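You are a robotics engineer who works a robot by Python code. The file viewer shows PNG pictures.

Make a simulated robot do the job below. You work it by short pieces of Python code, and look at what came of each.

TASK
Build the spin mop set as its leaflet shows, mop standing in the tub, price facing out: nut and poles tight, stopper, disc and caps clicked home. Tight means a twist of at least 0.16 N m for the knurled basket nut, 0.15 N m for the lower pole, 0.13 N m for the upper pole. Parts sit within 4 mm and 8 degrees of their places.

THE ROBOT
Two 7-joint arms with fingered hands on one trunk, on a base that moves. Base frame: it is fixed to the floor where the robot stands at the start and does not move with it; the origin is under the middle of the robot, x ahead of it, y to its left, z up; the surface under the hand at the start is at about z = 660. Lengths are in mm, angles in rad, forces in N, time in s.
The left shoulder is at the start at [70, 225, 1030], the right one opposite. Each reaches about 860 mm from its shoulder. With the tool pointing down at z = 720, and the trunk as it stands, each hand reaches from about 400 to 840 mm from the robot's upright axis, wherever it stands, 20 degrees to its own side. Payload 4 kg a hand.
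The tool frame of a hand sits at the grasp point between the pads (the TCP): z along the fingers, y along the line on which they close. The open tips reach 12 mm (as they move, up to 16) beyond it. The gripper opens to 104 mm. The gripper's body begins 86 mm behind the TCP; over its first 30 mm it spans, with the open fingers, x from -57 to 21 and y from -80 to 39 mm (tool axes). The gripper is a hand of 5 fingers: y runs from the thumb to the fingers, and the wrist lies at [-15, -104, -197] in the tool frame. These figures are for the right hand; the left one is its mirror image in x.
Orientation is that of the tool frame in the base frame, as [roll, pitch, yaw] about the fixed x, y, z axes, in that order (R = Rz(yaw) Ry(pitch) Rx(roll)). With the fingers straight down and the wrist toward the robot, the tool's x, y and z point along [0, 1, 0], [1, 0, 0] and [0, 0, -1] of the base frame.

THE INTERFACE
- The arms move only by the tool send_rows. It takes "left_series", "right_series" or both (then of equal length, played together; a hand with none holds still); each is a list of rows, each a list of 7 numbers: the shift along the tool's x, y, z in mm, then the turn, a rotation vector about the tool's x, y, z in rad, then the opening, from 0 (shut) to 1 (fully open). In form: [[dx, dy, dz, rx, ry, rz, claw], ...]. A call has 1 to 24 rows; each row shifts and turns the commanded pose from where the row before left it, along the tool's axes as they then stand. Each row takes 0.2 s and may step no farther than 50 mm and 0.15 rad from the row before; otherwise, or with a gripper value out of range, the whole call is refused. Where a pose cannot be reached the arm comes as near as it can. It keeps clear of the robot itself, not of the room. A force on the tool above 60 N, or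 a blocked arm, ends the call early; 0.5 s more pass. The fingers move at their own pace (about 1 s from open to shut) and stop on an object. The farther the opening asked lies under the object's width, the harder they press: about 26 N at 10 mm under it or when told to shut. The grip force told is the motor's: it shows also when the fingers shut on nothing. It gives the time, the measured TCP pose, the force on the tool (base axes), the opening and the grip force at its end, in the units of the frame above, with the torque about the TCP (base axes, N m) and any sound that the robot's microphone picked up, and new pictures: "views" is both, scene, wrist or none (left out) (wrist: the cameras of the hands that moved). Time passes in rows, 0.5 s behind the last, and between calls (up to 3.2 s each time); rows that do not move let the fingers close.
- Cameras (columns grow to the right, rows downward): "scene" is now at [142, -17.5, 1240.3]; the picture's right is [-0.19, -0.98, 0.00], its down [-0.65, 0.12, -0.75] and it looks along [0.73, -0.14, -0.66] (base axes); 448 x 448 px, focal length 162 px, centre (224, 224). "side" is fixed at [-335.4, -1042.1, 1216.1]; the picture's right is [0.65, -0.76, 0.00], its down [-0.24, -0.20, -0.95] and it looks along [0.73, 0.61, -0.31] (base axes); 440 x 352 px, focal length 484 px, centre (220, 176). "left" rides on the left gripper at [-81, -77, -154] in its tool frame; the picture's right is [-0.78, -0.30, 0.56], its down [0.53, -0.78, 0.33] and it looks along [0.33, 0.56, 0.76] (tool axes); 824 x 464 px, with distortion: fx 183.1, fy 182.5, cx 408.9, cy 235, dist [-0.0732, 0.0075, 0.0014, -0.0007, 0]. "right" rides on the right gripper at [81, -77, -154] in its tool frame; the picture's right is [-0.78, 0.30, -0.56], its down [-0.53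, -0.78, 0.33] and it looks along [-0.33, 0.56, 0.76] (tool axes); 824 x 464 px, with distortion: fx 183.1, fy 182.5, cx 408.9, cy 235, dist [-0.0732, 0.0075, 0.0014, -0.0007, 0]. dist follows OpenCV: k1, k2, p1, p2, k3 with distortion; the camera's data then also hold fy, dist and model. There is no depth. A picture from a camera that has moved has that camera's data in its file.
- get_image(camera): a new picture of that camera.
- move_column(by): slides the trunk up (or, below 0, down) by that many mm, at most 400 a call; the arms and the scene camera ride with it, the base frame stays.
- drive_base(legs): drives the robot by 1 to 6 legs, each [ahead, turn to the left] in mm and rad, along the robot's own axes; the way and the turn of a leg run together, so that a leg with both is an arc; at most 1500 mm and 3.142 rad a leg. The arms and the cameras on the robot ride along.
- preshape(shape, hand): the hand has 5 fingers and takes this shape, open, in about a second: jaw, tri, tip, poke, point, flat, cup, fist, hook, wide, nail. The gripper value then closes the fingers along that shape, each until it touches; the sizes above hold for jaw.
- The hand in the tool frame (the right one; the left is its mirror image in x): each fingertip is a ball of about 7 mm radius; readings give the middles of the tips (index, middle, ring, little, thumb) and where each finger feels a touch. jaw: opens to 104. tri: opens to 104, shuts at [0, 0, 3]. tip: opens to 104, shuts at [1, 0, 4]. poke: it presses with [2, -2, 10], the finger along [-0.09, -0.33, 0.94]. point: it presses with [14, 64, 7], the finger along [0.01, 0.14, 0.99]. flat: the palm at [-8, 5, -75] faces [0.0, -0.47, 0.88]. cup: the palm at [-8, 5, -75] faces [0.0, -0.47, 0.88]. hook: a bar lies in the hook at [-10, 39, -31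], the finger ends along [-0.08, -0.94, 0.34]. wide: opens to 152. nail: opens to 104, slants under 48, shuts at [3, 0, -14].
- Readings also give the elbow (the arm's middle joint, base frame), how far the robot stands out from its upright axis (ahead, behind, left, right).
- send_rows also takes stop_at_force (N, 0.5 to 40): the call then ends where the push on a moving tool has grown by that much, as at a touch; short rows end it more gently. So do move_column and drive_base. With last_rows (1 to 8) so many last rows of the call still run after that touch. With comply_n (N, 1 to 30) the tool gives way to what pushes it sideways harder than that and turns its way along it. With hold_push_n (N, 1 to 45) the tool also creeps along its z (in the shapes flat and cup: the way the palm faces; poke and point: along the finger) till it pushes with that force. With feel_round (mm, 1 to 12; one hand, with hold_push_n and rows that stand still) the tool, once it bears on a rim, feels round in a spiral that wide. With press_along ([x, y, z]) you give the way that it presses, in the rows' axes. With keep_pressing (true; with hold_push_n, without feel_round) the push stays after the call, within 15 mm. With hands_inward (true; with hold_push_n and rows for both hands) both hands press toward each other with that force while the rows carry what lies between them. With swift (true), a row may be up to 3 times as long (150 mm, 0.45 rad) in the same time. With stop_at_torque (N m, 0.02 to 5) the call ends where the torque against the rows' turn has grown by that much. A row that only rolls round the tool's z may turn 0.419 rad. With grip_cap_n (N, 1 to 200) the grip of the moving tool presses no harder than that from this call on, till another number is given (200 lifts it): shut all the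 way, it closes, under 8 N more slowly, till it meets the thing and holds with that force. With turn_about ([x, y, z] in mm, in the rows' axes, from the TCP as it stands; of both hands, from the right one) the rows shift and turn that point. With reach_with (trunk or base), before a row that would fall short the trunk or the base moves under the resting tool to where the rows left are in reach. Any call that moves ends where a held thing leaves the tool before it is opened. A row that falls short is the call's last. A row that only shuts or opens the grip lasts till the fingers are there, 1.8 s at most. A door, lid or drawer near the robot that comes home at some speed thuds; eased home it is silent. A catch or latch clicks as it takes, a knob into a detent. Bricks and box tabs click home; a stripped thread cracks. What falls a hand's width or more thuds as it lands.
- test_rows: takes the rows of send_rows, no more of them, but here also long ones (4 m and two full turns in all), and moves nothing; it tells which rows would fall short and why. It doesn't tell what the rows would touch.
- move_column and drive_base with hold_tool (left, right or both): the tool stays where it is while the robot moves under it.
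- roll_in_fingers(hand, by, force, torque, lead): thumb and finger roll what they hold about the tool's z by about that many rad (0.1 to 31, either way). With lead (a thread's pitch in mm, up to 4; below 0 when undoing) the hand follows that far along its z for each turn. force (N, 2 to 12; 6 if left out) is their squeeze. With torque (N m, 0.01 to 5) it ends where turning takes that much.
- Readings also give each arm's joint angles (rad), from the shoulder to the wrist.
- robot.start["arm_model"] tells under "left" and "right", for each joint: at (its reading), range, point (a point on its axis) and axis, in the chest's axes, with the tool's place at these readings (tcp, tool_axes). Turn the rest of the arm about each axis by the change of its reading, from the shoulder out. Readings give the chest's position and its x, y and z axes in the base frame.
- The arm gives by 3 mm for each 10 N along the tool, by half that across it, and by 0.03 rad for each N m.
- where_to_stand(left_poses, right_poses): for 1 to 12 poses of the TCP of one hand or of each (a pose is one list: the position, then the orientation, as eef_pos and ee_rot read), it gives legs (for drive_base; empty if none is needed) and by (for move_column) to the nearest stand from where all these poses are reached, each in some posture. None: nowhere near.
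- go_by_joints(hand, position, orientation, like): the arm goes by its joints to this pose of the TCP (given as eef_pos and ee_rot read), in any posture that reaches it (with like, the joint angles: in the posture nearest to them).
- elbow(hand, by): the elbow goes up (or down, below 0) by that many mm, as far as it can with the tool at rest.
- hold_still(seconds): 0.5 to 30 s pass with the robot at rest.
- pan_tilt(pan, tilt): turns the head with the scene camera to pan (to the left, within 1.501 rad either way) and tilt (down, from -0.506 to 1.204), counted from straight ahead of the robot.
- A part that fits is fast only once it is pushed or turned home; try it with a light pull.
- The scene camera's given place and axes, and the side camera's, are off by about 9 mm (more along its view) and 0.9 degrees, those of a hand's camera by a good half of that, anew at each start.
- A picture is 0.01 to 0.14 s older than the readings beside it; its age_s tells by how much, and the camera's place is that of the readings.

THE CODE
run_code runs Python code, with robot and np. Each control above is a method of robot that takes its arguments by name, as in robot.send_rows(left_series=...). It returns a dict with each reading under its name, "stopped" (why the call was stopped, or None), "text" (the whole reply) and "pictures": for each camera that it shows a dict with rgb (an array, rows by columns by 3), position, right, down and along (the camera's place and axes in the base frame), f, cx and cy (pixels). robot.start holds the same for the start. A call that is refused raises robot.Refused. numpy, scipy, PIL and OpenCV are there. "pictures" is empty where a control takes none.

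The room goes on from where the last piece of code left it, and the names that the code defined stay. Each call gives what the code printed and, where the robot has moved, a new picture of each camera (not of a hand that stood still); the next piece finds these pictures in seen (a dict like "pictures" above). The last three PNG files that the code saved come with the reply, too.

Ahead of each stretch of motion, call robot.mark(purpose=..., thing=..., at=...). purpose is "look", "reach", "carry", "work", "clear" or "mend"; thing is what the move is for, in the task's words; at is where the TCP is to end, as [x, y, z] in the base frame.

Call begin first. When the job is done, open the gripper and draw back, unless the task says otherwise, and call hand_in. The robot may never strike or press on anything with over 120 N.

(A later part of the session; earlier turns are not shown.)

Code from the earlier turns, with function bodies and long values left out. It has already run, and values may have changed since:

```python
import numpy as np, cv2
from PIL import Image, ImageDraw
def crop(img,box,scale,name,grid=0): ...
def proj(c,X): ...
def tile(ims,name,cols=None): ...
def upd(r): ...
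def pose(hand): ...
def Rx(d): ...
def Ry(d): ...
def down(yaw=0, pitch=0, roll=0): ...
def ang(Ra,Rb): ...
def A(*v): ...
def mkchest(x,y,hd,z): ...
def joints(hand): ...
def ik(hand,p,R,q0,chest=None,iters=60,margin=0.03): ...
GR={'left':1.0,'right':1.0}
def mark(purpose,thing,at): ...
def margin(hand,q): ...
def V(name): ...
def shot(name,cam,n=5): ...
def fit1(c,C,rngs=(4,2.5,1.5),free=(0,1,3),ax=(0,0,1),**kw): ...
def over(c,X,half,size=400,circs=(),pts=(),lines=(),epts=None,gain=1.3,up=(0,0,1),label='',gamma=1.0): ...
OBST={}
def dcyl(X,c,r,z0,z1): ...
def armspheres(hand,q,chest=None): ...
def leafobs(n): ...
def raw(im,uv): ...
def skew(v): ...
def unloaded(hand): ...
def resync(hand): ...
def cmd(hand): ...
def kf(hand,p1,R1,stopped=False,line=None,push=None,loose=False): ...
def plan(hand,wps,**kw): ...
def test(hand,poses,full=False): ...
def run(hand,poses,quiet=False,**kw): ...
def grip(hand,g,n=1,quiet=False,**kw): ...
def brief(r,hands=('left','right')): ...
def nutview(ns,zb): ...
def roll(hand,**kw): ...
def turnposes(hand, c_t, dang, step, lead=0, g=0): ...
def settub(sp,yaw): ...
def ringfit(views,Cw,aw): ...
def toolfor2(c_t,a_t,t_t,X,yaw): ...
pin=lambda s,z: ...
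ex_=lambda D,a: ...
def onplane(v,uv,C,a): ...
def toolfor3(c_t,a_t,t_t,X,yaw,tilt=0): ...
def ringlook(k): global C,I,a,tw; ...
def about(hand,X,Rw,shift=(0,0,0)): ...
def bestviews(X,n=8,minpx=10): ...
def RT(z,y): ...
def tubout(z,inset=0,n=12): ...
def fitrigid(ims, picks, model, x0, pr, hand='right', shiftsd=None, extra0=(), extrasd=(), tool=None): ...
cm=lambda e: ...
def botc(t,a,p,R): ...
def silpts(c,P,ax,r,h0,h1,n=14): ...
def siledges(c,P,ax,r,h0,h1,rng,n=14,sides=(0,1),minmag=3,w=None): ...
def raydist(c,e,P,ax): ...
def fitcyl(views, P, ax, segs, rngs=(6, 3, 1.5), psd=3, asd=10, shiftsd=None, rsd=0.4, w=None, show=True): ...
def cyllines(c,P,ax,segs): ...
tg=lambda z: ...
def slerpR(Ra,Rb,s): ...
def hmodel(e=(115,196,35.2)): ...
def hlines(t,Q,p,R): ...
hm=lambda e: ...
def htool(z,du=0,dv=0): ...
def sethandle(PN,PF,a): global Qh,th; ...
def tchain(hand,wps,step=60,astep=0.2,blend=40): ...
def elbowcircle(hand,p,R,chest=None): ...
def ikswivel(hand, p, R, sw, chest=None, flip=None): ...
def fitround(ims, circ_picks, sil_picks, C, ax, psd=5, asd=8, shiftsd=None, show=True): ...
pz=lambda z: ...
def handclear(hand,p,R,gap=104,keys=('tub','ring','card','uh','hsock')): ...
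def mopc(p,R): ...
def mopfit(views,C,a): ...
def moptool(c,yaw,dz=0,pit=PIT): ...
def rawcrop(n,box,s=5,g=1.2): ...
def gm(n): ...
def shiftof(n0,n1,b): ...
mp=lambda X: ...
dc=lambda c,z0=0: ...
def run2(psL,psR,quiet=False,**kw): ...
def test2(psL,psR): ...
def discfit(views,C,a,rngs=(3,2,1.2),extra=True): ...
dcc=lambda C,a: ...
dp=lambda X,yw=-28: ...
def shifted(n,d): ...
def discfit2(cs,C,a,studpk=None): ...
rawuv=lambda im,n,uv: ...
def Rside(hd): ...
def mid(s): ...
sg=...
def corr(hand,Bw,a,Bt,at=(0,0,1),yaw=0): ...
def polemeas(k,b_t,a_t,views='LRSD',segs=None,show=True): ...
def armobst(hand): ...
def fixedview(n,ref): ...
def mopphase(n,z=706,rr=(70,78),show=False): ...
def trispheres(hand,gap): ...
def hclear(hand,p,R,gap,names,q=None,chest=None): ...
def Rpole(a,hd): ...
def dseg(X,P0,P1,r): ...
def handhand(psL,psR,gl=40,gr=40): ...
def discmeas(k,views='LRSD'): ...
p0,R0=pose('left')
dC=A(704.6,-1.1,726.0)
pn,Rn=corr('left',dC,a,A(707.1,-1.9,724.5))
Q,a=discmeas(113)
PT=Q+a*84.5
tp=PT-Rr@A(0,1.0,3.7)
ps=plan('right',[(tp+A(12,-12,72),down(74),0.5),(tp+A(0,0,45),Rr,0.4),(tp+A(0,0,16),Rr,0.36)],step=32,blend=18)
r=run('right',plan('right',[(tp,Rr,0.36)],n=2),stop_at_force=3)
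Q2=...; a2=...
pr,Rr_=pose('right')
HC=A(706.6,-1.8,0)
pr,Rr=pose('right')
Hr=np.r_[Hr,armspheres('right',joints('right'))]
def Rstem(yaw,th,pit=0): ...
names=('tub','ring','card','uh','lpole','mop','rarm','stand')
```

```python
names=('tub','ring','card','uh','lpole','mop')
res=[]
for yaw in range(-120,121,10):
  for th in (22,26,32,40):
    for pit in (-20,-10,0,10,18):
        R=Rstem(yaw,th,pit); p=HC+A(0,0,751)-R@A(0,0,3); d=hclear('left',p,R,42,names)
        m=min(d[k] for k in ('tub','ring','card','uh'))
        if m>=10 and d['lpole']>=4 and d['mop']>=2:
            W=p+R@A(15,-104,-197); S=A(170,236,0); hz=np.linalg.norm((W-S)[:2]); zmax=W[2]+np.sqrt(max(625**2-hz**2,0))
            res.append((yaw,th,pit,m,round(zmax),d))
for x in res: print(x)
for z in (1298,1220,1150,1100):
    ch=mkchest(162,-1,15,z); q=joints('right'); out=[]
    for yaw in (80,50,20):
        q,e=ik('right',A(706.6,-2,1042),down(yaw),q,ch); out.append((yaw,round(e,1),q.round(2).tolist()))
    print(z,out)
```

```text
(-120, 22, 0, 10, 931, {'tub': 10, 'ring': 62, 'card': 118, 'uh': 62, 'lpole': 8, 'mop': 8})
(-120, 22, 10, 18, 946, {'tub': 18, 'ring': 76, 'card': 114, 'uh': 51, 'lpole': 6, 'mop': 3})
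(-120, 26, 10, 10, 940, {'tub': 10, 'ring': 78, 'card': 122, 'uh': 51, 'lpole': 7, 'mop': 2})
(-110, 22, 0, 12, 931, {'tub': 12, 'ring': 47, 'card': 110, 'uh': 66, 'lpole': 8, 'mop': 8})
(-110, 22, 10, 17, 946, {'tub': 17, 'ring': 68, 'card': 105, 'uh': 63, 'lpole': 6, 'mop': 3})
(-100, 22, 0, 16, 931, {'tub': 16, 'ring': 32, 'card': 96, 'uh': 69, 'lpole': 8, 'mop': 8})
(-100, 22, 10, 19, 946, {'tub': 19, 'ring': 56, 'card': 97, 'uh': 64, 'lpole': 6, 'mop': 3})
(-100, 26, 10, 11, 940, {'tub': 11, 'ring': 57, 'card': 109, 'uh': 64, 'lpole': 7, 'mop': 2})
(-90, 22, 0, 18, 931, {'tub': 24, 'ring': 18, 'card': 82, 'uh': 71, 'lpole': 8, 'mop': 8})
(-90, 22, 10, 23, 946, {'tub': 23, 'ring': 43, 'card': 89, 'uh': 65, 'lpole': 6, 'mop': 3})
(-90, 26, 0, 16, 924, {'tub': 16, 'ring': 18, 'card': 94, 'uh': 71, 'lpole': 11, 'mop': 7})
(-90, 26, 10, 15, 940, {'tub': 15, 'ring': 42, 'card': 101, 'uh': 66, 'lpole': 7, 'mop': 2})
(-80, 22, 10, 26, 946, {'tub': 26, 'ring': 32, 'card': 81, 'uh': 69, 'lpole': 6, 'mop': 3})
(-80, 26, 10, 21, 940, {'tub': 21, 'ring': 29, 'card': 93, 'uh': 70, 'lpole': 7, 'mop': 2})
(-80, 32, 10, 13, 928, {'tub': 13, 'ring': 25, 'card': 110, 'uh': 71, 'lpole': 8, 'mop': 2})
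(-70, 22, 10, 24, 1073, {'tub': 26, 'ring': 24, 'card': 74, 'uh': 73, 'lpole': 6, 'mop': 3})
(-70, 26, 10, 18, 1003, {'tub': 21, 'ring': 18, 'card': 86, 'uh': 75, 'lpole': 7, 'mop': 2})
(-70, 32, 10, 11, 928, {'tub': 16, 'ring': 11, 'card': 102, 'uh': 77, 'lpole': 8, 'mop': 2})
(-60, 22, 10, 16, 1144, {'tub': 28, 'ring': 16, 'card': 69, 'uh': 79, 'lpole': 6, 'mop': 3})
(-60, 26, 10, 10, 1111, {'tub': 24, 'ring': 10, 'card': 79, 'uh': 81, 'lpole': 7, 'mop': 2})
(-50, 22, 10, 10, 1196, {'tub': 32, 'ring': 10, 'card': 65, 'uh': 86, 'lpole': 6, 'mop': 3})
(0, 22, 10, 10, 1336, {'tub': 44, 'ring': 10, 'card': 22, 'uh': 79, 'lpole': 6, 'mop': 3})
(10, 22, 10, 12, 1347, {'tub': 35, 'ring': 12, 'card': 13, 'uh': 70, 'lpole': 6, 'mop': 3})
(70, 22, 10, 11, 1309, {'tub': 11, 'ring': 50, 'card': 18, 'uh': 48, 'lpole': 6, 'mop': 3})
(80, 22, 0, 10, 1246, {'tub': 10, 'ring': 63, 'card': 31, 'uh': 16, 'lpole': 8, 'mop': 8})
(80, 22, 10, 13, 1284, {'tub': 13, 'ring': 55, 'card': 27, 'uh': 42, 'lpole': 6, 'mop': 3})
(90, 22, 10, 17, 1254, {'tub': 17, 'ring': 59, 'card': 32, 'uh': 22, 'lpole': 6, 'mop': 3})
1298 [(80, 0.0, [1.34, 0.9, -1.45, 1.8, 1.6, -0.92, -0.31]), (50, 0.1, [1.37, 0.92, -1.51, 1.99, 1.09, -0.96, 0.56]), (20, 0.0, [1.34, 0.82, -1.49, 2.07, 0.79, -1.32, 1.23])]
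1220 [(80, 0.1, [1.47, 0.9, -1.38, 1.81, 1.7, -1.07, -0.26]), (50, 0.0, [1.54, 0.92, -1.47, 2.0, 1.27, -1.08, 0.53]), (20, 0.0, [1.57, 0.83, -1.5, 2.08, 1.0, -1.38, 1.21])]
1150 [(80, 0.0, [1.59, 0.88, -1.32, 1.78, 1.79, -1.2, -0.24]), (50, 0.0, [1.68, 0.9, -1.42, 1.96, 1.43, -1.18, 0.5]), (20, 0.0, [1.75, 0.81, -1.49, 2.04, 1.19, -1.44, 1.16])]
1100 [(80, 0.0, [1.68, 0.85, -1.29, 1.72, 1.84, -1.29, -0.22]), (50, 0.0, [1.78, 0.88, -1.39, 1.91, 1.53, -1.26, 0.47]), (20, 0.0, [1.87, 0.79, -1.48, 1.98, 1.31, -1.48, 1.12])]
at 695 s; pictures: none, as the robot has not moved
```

```python
names=('tub','ring','card','uh','lpole','mop')
res=[]
for yaw in range(-20,16,5):
  for th in (16,18,20,22,24):
    for pit in (6,9,12,15):
        R=Rstem(yaw,th,pit); p=HC+A(0,0,753)-R@A(0,0,3); d=hclear('left',p,R,40,names)
        m=min(d[k] for k in ('tub','ring','card','uh'))
        if m>=11 and d['lpole']>=3 and d['mop']>=2:
            W=p+R@A(15,-104,-197); S=A(170,236,0); hz=np.linalg.norm((W-S)[:2]); zmax=W[2]+np.sqrt(max(625**2-hz**2,0))
            res.append((yaw,th,pit,m,round(zmax),d))
res.sort(key=lambda x:-x[3])
for x in res[:25]: print(x)
R=Rstem(0,20,9); p=HC+A(0,0,753)-R@A(0,0,3); H=trispheres('left',40); Hw=H[:,:3]@R.T+p
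for n in ('lpole','ring','card','mop'):
    d=OBST[n](Hw)-H[:,3]; k=np.argsort(d)[:4]; print(n,[(H[i].round(0).tolist(),round(d[i],1)) for i in k])
# view of the tri hand from the other cameras, to check the sphere model
pl,Rl_=pose('left'); H=trispheres('left',16.3); Hw=H[:,:3]@Rl_.T+pl
def drawsph(n,X,half,Hw,H,size=700):
    im=over(V(n),X,half,size,gain=2.0,gamma=0.8); d=ImageDraw.Draw(im); v=im.v
    for c,r_ in zip(Hw,H[:,3]):
        u=proj(v,c)[0]; s=v['f']*r_/((c-v['position'])@v['along']); d.ellipse([u[0]-s,u[1]-s,u[0]+s,u[1]+s],outline=(255,255,0))
    return im
tile([drawsph('D114',pl-Rl_[:,2]*90,150,Hw,H,800),drawsph('R113',pl-Rl_[:,2]*90,150,Hw,H,800)],'a.png')
```

```text
(5, 18, 9, 17, 1345, {'tub': 43, 'ring': 17, 'card': 22, 'uh': 61, 'lpole': 3, 'mop': 6})
(10, 18, 9, 17, 1348, {'tub': 40, 'ring': 17, 'card': 18, 'uh': 57, 'lpole': 3, 'mop': 6})
(0, 18, 9, 16, 1340, {'tub': 47, 'ring': 16, 'card': 26, 'uh': 66, 'lpole': 3, 'mop': 6})
(-5, 18, 9, 15, 1334, {'tub': 51, 'ring': 15, 'card': 30, 'uh': 71, 'lpole': 3, 'mop': 6})
(15, 18, 9, 15, 1350, {'tub': 36, 'ring': 16, 'card': 15, 'uh': 53, 'lpole': 3, 'mop': 6})
(5, 20, 9, 14, 1346, {'tub': 41, 'ring': 14, 'card': 19, 'uh': 68, 'lpole': 5, 'mop': 6})
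(10, 20, 9, 14, 1350, {'tub': 37, 'ring': 14, 'card': 15, 'uh': 63, 'lpole': 5, 'mop': 6})
(-10, 18, 9, 13, 1327, {'tub': 55, 'ring': 13, 'card': 36, 'uh': 76, 'lpole': 3, 'mop': 6})
(0, 20, 6, 13, 1348, {'tub': 37, 'ring': 14, 'card': 13, 'uh': 73, 'lpole': 5, 'mop': 7})
(0, 20, 9, 13, 1340, {'tub': 45, 'ring': 13, 'card': 23, 'uh': 72, 'lpole': 5, 'mop': 6})
(-5, 20, 6, 12, 1342, {'tub': 41, 'ring': 12, 'card': 18, 'uh': 79, 'lpole': 5, 'mop': 7})
(-5, 20, 9, 12, 1334, {'tub': 49, 'ring': 12, 'card': 28, 'uh': 77, 'lpole': 5, 'mop': 6})
(5, 22, 9, 12, 1347, {'tub': 38, 'ring': 12, 'card': 15, 'uh': 74, 'lpole': 6, 'mop': 6})
(10, 22, 9, 12, 1351, {'tub': 34, 'ring': 12, 'card': 12, 'uh': 70, 'lpole': 6, 'mop': 6})
(-15, 18, 9, 11, 1319, {'tub': 58, 'ring': 11, 'card': 42, 'uh': 81, 'lpole': 3, 'mop': 6})
(5, 22, 12, 11, 1339, {'tub': 45, 'ring': 11, 'card': 25, 'uh': 76, 'lpole': 4, 'mop': 4})
(10, 22, 12, 11, 1344, {'tub': 41, 'ring': 11, 'card': 21, 'uh': 72, 'lpole': 4, 'mop': 4})
(15, 20, 9, 11, 1353, {'tub': 34, 'ring': 14, 'card': 11, 'uh': 59, 'lpole': 5, 'mop': 6})
(15, 22, 12, 11, 1348, {'tub': 38, 'ring': 11, 'card': 17, 'uh': 69, 'lpole': 4, 'mop': 4})
lpole [([-2.0, -38.0, -68.0, 18.0], np.float64(5.4)), ([-1.0, -38.0, -82.0, 20.0], np.float64(5.7)), ([-3.0, -38.0, -55.0, 16.0], np.float64(5.9)), ([-0.0, -3.0, -104.0, 21.0], np.float64(6.0))]
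ring [([36.0, -22.0, -113.0, 21.0], np.float64(13.2)), ([36.0, -3.0, -104.0, 21.0], np.float64(14.4)), ([36.0, -40.0, -122.0, 22.0], np.float64(15.2)), ([36.0, 15.0, -95.0, 20.0], np.float64(17.9))]
card [([15.0, -104.0, -197.0, 38.0], np.float64(23.1)), ([15.0, -104.0, -197.0, 36.0], np.float64(25.1)), ([15.0, -86.0, -173.0, 36.0], np.float64(25.9)), ([15.0, -68.0, -149.0, 36.0], np.float64(38.6))]
mop [([9.0, 27.0, 4.0, 8.0], np.float64(5.8)), ([-8.0, 27.0, 4.0, 8.0], np.float64(11.7)), ([-0.0, -27.0, 3.0, 8.0], np.float64(18.2)), ([9.0, 33.0, -11.0, 9.0], np.float64(18.6))]
at 695 s; pictures: a.png
```

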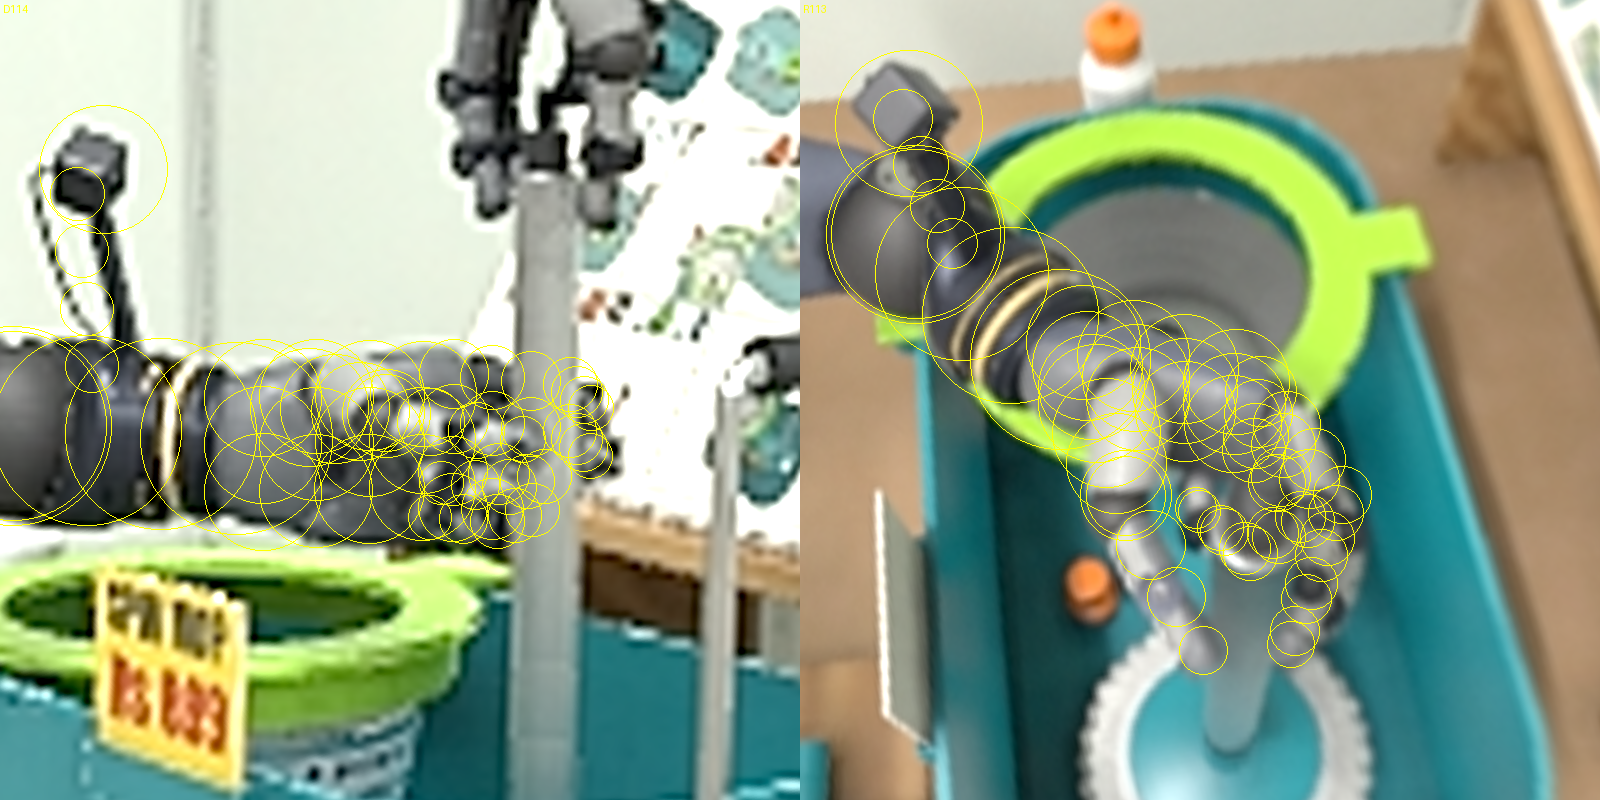

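```python
names=('tub','ring','card','uh','lpole','mop','rarm')
def stempose(z,yaw,th,pit,zt=3):
    R=Rstem(yaw,th,pit); return HC+A(0,0,z)-R@A(0,0,zt),R
keys=[(948,-6,80,0),(915,-5,52,3),(868,-2,29,7),(825,0,21.5,9),(775,0,21,9)]
wps=[(*stempose(*k),0.42) for k in keys]
GR['left']=0.42
ps=plan('left',wps,step=24,astep=0.12,blend=20); GR['left']=0
q=joints('left')
for p_,R_,g in ps+[(*stempose(753,0,21,9),0.4)]:
    q,e=ik('left',p_,R_,q); print(p_.round(0),hclear('left',p_,R_,42,names,q),round(e,1),q.round(2))
print(test('left',ps+[(*stempose(750,0,21,9),0.4)]))
```

```text
[708.  -2. 952.] {'tub': 63, 'ring': 48, 'card': 55, 'uh': 113, 'lpole': 7, 'mop': 175, 'rarm': 65} 0.0 [ 0.52  0.09 -0.77  1.05  2.12 -0.7  -0.24]
[707.   0. 947.] {'tub': 82, 'ring': 55, 'card': 61, 'uh': 114, 'lpole': 8, 'mop': 176, 'rarm': 67} 0.1 [ 0.56  0.15 -0.86  1.13  2.03 -0.61 -0.14]
[707.   1. 941.] {'tub': 94, 'ring': 58, 'card': 64, 'uh': 113, 'lpole': 8, 'mop': 176, 'rarm': 68} 0.1 [ 0.62  0.21 -0.98  1.19  1.92 -0.53  0.01]
[707.   1. 933.] {'tub': 101, 'ring': 61, 'card': 68, 'uh': 113, 'lpole': 8, 'mop': 175, 'rarm': 67} 0.1 [ 0.7   0.25 -1.12  1.24  1.78 -0.44  0.2 ]
[707.   1. 926.] {'tub': 100, 'ring': 62, 'card': 71, 'uh': 112, 'lpole': 8, 'mop': 174, 'rarm': 60} 0.0 [ 0.8   0.29 -1.28  1.29  1.59 -0.38  0.45]
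[707.   1. 916.] {'tub': 99, 'ring': 62, 'card': 73, 'uh': 111, 'lpole': 8, 'mop': 166, 'rarm': 47} 0.2 [ 0.9   0.29 -1.41  1.31  1.34 -0.36  0.75]
[707.   0. 906.] {'tub': 95, 'ring': 58, 'card': 74, 'uh': 111, 'lpole': 8, 'mop': 155, 'rarm': 36} 0.1 [ 0.93  0.27 -1.45  1.33  1.11 -0.44  0.97]
[707.   0. 893.] {'tub': 88, 'ring': 54, 'card': 75, 'uh': 111, 'lpole': 8, 'mop': 143, 'rarm': 29} 0.1 [ 0.94  0.24 -1.46  1.33  0.95 -0.54  1.08]
[707.  -0. 879.] {'tub': 82, 'ring': 50, 'card': 74, 'uh': 111, 'lpole': 8, 'mop': 128, 'rarm': 27} 0.0 [ 0.96  0.19 -1.48  1.3   0.85 -0.64  1.14]
[707.  -0. 859.] {'tub': 72, 'ring': 43, 'card': 69, 'uh': 104, 'lpole': 8, 'mop': 109, 'rarm': 26} 0.0 [ 0.97  0.14 -1.51  1.25  0.78 -0.73  1.18]
[707.  -1. 836.] {'tub': 64, 'ring': 34, 'card': 62, 'uh': 85, 'lpole': 7, 'mop': 85, 'rarm': 22} 0.0 [ 0.96  0.08 -1.53  1.18  0.74 -0.75  1.18]
[707.  -1. 813.] {'tub': 61, 'ring': 24, 'card': 52, 'uh': 77, 'lpole': 7, 'mop': 62, 'rarm': 29} 0.0 [ 0.94  0.04 -1.55  1.1   0.73 -0.73  1.17]
[707.  -1. 789.] {'tub': 61, 'ring': 17, 'card': 41, 'uh': 76, 'lpole': 7, 'mop': 39, 'rarm': 44} 0.0 [ 0.91  0.01 -1.57  1.01  0.73 -0.68  1.14]
[707.  -1. 778.] {'tub': 54, 'ring': 14, 'card': 34, 'uh': 76, 'lpole': 6, 'mop': 28, 'rarm': 53} 0.0 [ 0.89 -0.01 -1.57  0.96  0.73 -0.65  1.13]
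[707.  -1. 756.] {'tub': 44, 'ring': 12, 'card': 22, 'uh': 76, 'lpole': 6, 'mop': 6, 'rarm': 71} 0.0 [ 0.87 -0.05 -1.58  0.86  0.75 -0.59  1.08]
every row is in reach
at 695 s; pictures: scene, side
```

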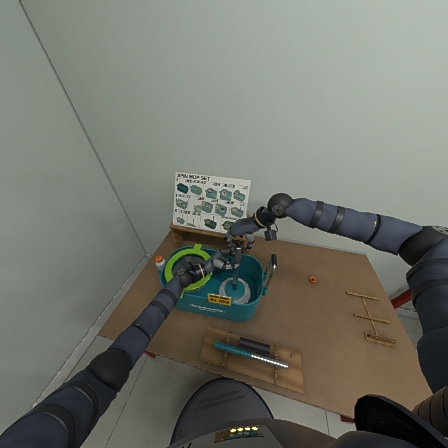

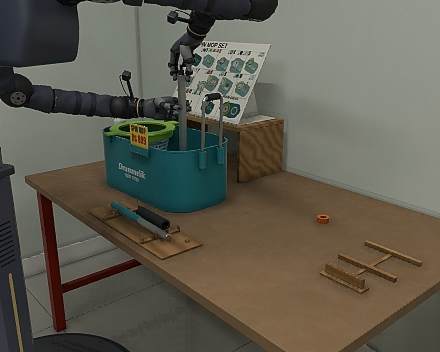

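```python
mark('mend','teal disc',stempose(753,0,21,9)[0])
pc,Rc=cmd('right')
r=run('right',[(pc+A(0,0.7,0),Rc,0.26),(pc+A(0,0.7,0),Rc,0)],grip_cap_n=6,quiet=True)
r=grip('right',0,1); print(r['right_fingertips'])
r=grip('left',0.42,1,quiet=True)
ps=plan('left',wps,step=24,astep=0.12,blend=20)
r=run('left',ps)
for ch,cam in (('L','left'),('R','right'),('S','scene'),('D','side')): shot(ch+'115',cam,6)
cs=[(*HC[:2],719,52.5),(*HC[:2],763.5,13),(*HC[:2],769,12)]
tile([over(V('L115'),HC+A(0,0,755),50,600,gain=2.2,gamma=0.8,circs=cs),over(V('R115'),HC+A(0,0,800),150,600,gain=2.0,gamma=0.8),over(V('D115'),HC+A(0,0,920),170,600,gain=2.0,gamma=0.8)],'a.png')
```

```text
| right joints allow a turn about the tool's z of: [2.967, -2.793]
right p [708.2, -4.4, 1042.7] z [0.007, -0.003, -1.0] yaw 80.0 F [-0.8, 0.1, 0.6] T [0.02, -0.04, 0.02] gap 21.7 gf 5.6
    q [1.342, 0.904, -1.445, 1.794, 1.602, -0.927, -0.312] t 697.0 chest z 1298.4 mean force [-0.85, 1.01, 0.26] touch [[5.3, 13.5, 4.4], [-4.3, 12.9, 3.3], None, None, [0.1, -9.2, 2.5]]
    cmd [ 707.51   -2.98 1042.5 ]
[[8.3, 17.7, 3.9], [-8.4, 17.5, 2.8], [-25.4, -5.1, -64.3], [-37.1, -5.9, -69.2], [1.1, -14.8, 2.4]]
  | left joints allow a turn about the tool's z of: [0.349, -0.698]
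left p [705.5, 0.1, 776.5] z [-0.146, -0.361, -0.921] yaw -0.0 F [0.2, 0.5, 0.2] T [0.0, -0.03, 0.02] gap 44.3 gf 0.1
    q [0.862, 0.0, -1.511, 0.97, 0.703, -0.672, 1.087] t 701.8 chest z 1297.7
    cmd [706.87  -0.68 777.59]
at 702 s; pictures: scene, right, left, side, a.png
```

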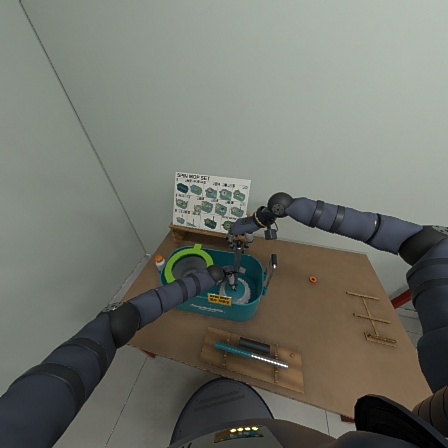

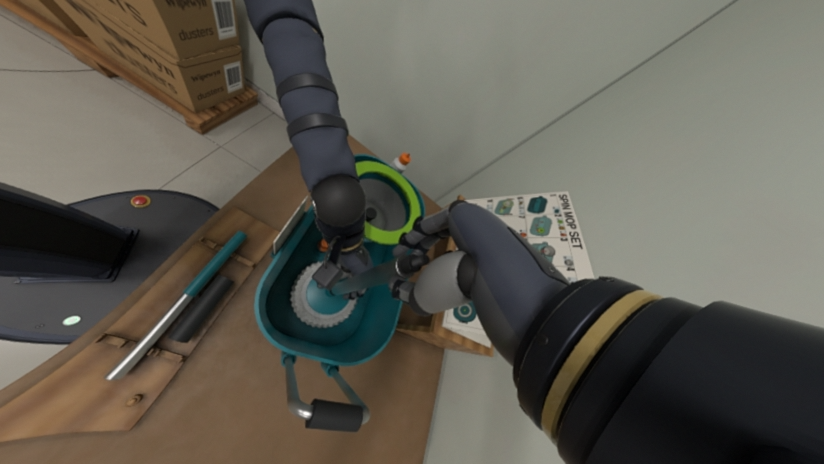

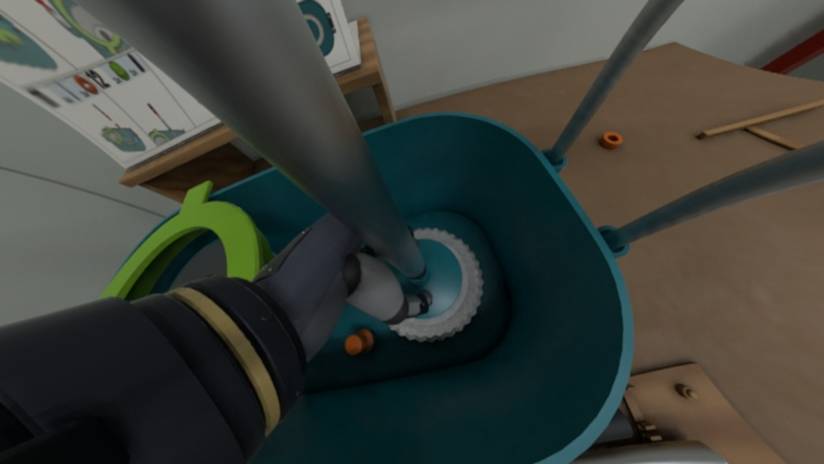

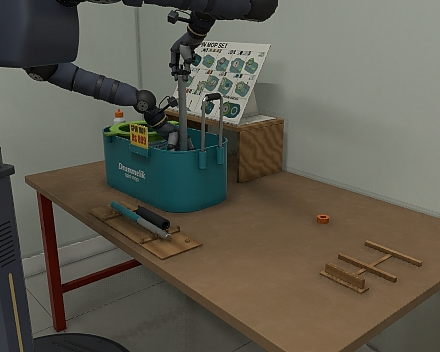

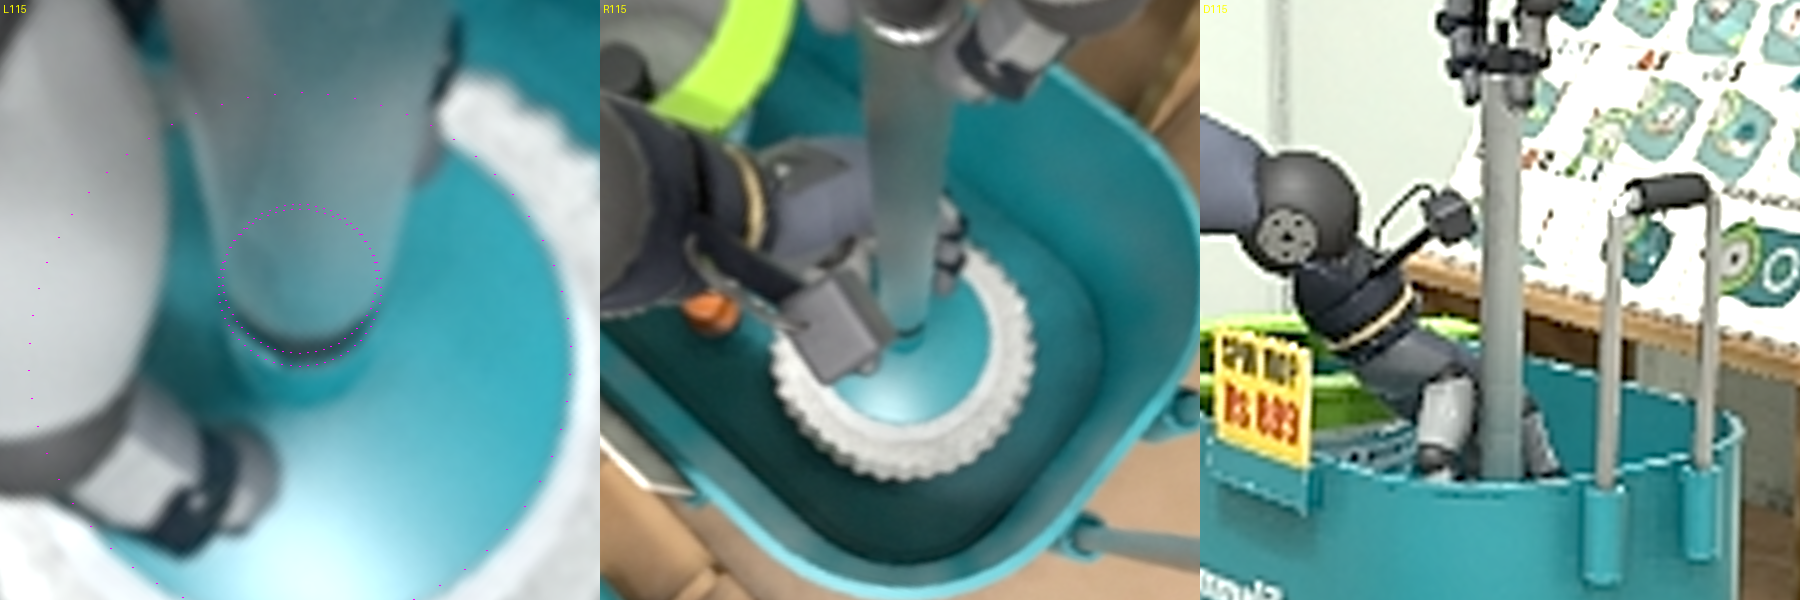

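```python
Q3,a3=fitcyl(['L115','R115','D115','S115'],HC+A(0,0,790),A(0,0,1),{'L115':[(12,-10,110)],'R115':[(12,0,200)],'D115':[(12,120,220)],'S115':[(12,100,200)]},rngs=(3,2,1.5),psd=2,asd=1)
C,e,rm=fit1(V('L115'),[*HC[:2],719,52.5],free=(0,1)); print(C,len(e),rm)
p,R=pose('left'); pc,Rc=cmd('left')
X=Q3+a3*(752-Q3[2]); X[:2]=(X[:2]+C[:2])/2; print(X)
tp=pc+(X-R@A(0,1.0,3.0)-p); print(tp)
ps=plan('left',[(tp,Rc,0.37)],n=3)
mark('mend','teal disc',tp)
r=run('left',ps,stop_at_force=3)
if not r['stopped']:
    r=grip('left',0,1); print(r['left_fingertips']); brief(r,('right',))
shot('L116','left',6); shot('R116','right',6)
tile([over(V('L116'),HC+A(0,0,755),50,600,gain=2.2,gamma=0.8,circs=cs),over(V('R116'),HC+A(0,0,800),150,600,gain=2.0,gamma=0.8)],'a.png')
```

```text
cyl [708.01  -3.17 790.  ] [0.006, 0.005, 1.0] sd [1.15 0.93 0.33 0.3 ] shifts [[-0.0, 0.2, -0.0, -0.1], [0.3, -0.5, 0.0, 0.0], [-0.7, 0.7, 0.0, -0.0], [-0.4, 0.5, -0.0, 0.3]] {('L115', 0): (8, 0.07), ('R115', 0): (27, 0.14), ('D115', 0): (24, 0.21), ('S115', 0): (27, 0.14)}
[705.91  -2.91 719.    52.5 ] 19 0.1775515964923384
[706.85  -3.14 752.  ]
[707.67  -2.84 756.01]
  | left joints allow a turn about the tool's z of: [0.175, -0.698]
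left p [706.3, -2.8, 757.1] z [-0.146, -0.361, -0.921] yaw -0.0 F [0.5, 0.5, -0.8] T [-0.02, -0.01, -0.02] gap 38.0 gf 0.1
    q [0.838, -0.047, -1.513, 0.86, 0.721, -0.611, 1.04] t 703.0 chest z 1297.7
    cmd [707.29  -2.86 756.36]
  | left joints allow a turn about the tool's z of: [0.175, -0.698]
left p [706.2, -2.8, 757.1] z [-0.144, -0.363, -0.92] yaw 0.1 F [-0.4, -1.5, -0.2] T [-0.03, -0.11, 0.05] gap 18.4 gf 21.4
    q [0.836, -0.047, -1.513, 0.864, 0.714, -0.609, 1.045] t 704.5 chest z 1297.6 mean force [-0.54, -0.14, 0.18] touch [[-6.2, 9.8, 2.8], [8.3, 13.4, 4.9], None, None, [1.4, -12.8, 2.4]]
    cmd [707.06  -2.88 756.55]
[[-10.6, 14.3, 4.1], [8.8, 18.1, 4.4], [25.3, -6.5, -60.0], [36.4, -7.8, -66.2], [0.0, -16.7, 3.7]]
  | left joints allow a turn about the tool's z of: [0.175, -0.698]
right p [708.6, -4.7, 1043.0] z [0.005, -0.001, -1.0] yaw 79.8 F [1.2, 0.1, 0.6] T [0.05, -0.04, 0.0] gap 20.0 gf 4.9
    q [1.344, 0.906, -1.443, 1.794, 1.604, -0.929, -0.312] t 704.5 chest z 1297.6 mean force [0.14, -0.07, 0.92] touch [[6.6, 13.1, 5.2], [-5.0, 12.1, 2.8], None, None, [0.2, -9.6, 2.0]]
at 705 s; pictures: scene, left, side, a.png
```

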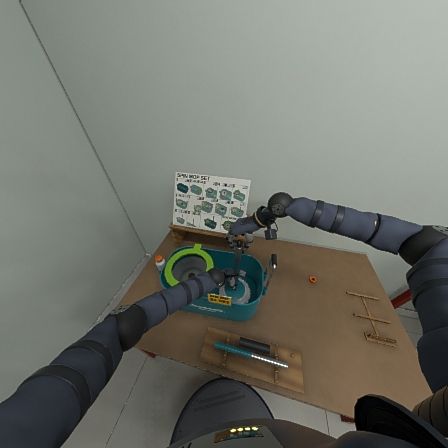

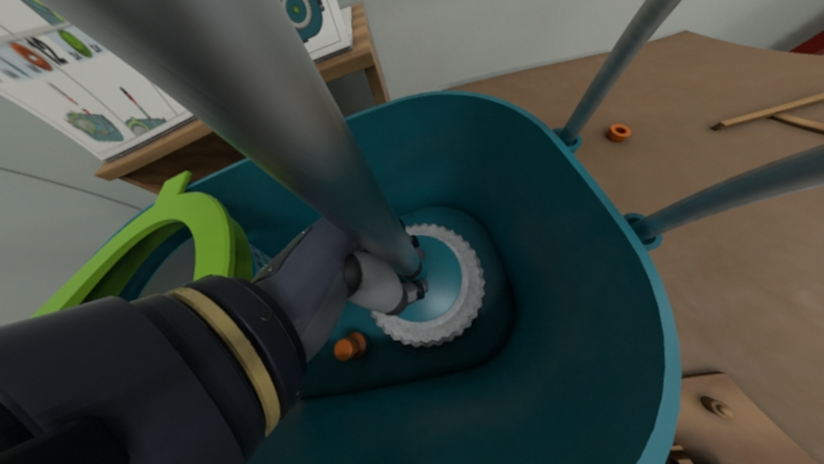

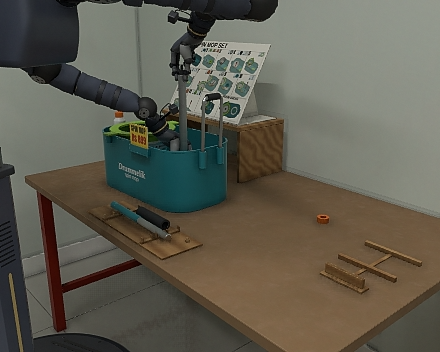

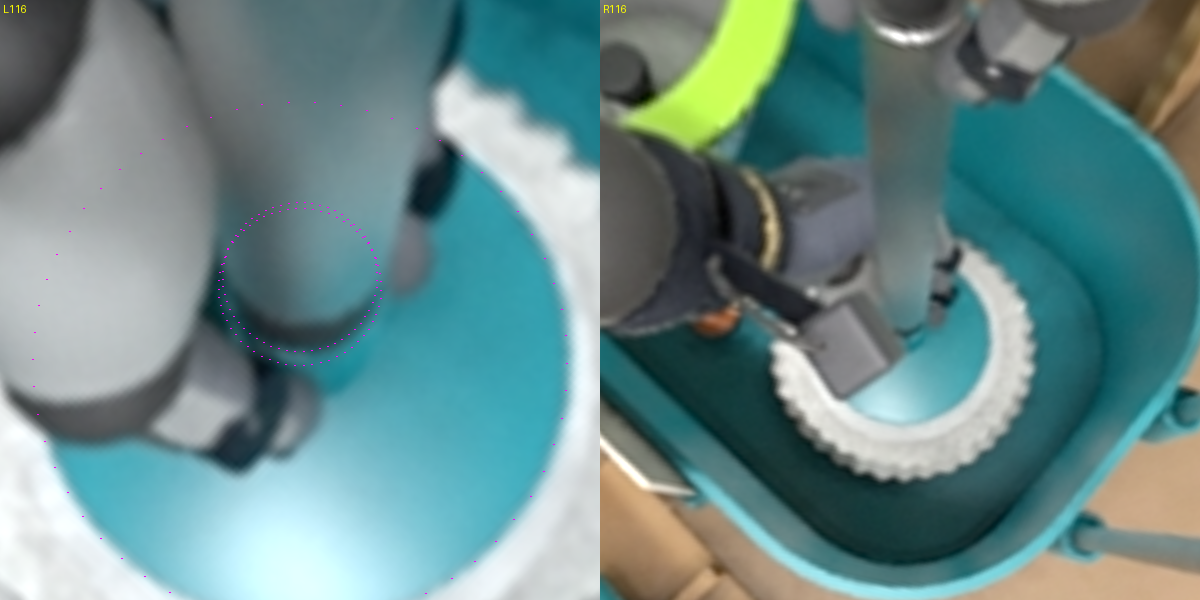

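```python
r=grip('right',0.31,1,quiet=True)
pc,Rc=cmd('left'); p0=pose('left')[0]
ps=[(pc-A(0,0,1.2*i),Rc,0) for i in range(1,9)]
mark('mend','teal disc',ps[-1][0])
r=run('left',ps,stop_at_force=14); print(r['left_fingertips'],pose('left')[0]-p0); brief(r,('right',))
shot('L117','left',6); shot('R117','right',6)
tile([over(V('L117'),HC+A(0,0,755),50,600,gain=2.2,gamma=0.8,circs=cs),over(V('R117'),HC+A(0,0,800),150,600,gain=2.0,gamma=0.8)],'a.png')
```

```text
| left joints allow a turn about the tool's z of: [0.175, -0.524]
  | heard: snap
  | stopped in row 8 (left hand): the force on the tool changed by as much as was asked; the commanded pose now lies on the row's line, as far along as the tool got
left p [708.3, -3.8, 754.9] z [-0.138, -0.365, -0.921] yaw -0.4 F [0.1, -0.8, 2.4] T [0.0, -0.16, -0.02] gap 17.6 gf 25.8
    q [0.833, -0.056, -1.508, 0.843, 0.719, -0.592, 1.026] t 708.4 chest z 1296.6 touch [[-5.0, 9.5, 3.6], [7.5, 13.2, 6.7], None, None, [1.0, -13.4, 2.1]]
    cmd [707.54  -3.16 753.82]
[[-8.3, 12.4, 4.0], [9.0, 16.5, 2.7], [25.3, -3.5, -65.6], [37.7, -4.8, -71.4], [0.0, -16.7, 3.7]] [ 0.2 -1.9 -1.3]
  | left joints allow a turn about the tool's z of: [0.175, -0.524]
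  | heard: snap
  | stopped in row 8 (left hand): the force on the tool changed by as much as was asked; the commanded pose now lies on the row's line, as far along as the tool got
right p [707.8, -4.6, 1043.0] z [0.006, -0.002, -1.0] yaw 79.8 F [-1.2, 0.4, -0.5] T [0.01, 0.02, -0.01] gap 33.7 gf 0.0
    q [1.344, 0.906, -1.443, 1.794, 1.604, -0.929, -0.312] t 708.4 chest z 1296.6
at 708 s; pictures: scene, right, side, a.png
```

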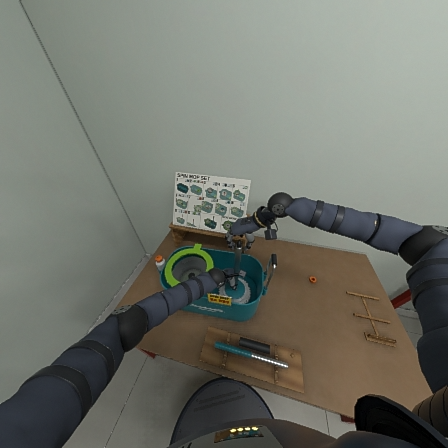

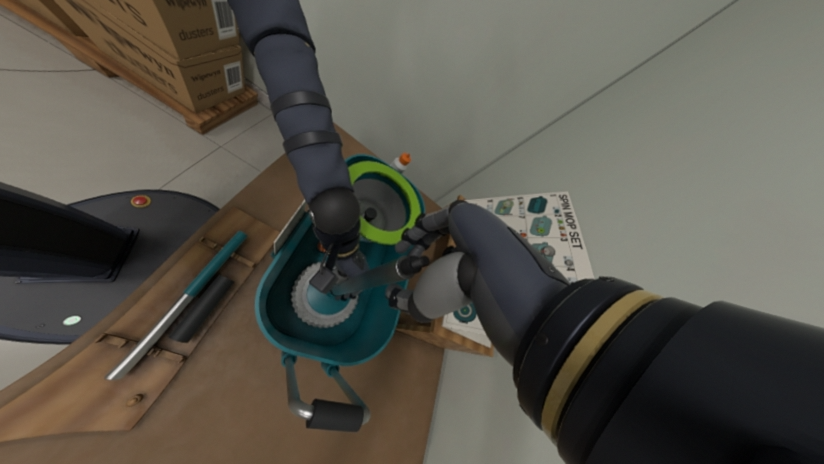

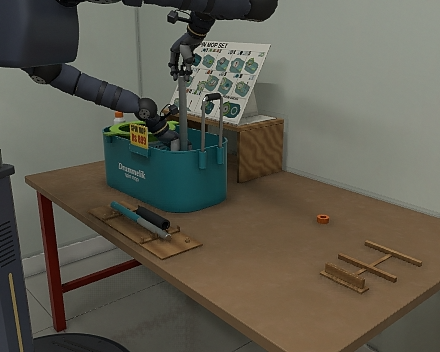

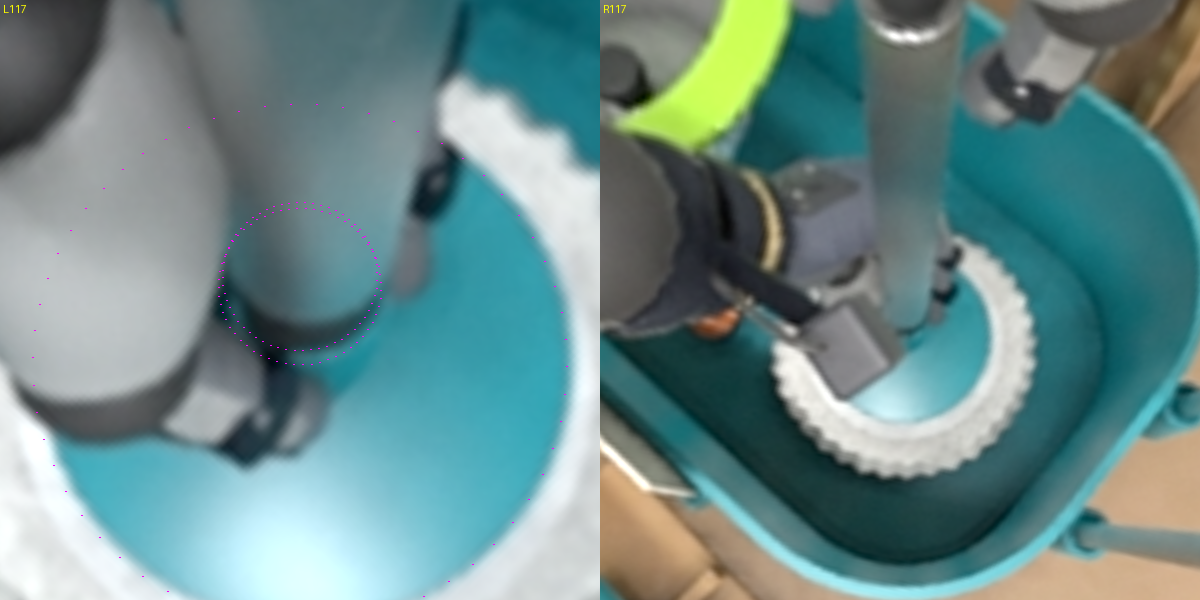

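```python
pc,Rc=cmd('left'); pr,Rr=cmd('right')
mark('work','teal disc',pc+A(0,0,6))
r=run2([(pc+A(0,0,3),Rc,0),(pc+A(0,0,6),Rc,0),(pc+A(0,0,6),Rc,0),(pc+A(0,0,6),Rc,0)],[(pr+A(0,0,1),Rr,0.26)]*4); print(r['left_fingertips'],r['right_fingertips'])
for ch,cam in (('L','left'),('R','right'),('S','scene'),('D','side')): shot(ch+'118',cam,6)
for n in ('L117','L118','R117','R118'):
    print(n,fit1(V(n),[*HC[:2],719,52.5],free=(0,1,3))[0],fit1(V(n),[*HC[:2],696,80],free=(0,1,3),rngs=(4,3,2.5))[0])
ims=[crop(V(n)['rgb']*2.0,(360,210,500,360),4.3,None) for n in ('L117','L118')]
ims+=[crop(V(n)['rgb']*1.6,(165,50,200,88),17,None) for n in ('D115','D118')]
tile(ims,'a.png',2)
```

```text
| left joints allow a turn about the tool's z of: [0.175, -0.524]
  | right joints allow a turn about the tool's z of: [2.967, -2.793]
left p [707.1, -3.5, 757.0] z [-0.147, -0.357, -0.922] yaw -0.3 F [-0.2, -0.5, -1.7] T [0.05, -0.08, -0.02] gap 16.3 gf 20.7
    q [0.838, -0.049, -1.508, 0.866, 0.714, -0.618, 1.035] t 709.6 chest z 1296.0 mean force [-0.31, 0.05, -1.86] touch [[-6.4, 10.3, 3.4], [9.1, 13.7, 4.7], None, None, [0.3, -12.5, 1.8]]
right p [709.1, -4.1, 1044.0] z [0.006, -0.002, -1.0] yaw 79.8 F [0.5, 0.5, 0.6] T [0.02, 0.01, -0.01] gap 27.1 gf 0.0
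    q [1.346, 0.904, -1.443, 1.794, 1.606, -0.93, -0.314] t 709.6 chest z 1296.0 mean force [-0.01, 0.22, -0.02]
    cmd [707.38  -3.28 758.18] [ 707.9    -3.38 1043.61]
[[-9.3, 13.5, 4.0], [10.0, 17.5, 3.5], [25.3, -3.5, -65.6], [37.7, -4.8, -71.4], [0.7, -16.4, 3.0]] [[8.6, 21.3, 4.2], [-9.2, 18.8, 3.7], [-24.6, -7.6, -55.1], [-36.0, -7.4, -61.6], [-0.2, -20.7, 2.4]]
L117 [707.97  -3.8  719.    51.48] [707.26  -2.58 696.    81.21]
L118 [707.58  -3.62 719.    51.73] [704.73  -1.66 696.    81.19]
R117 [708.01  -1.9  719.    53.53] [707.82  -4.44 696.    80.2 ]
R118 [707.25  -1.55 719.    52.42] [705.26  -2.3  696.    80.17]
at 710 s; pictures: scene, right, left, side, a.png
```

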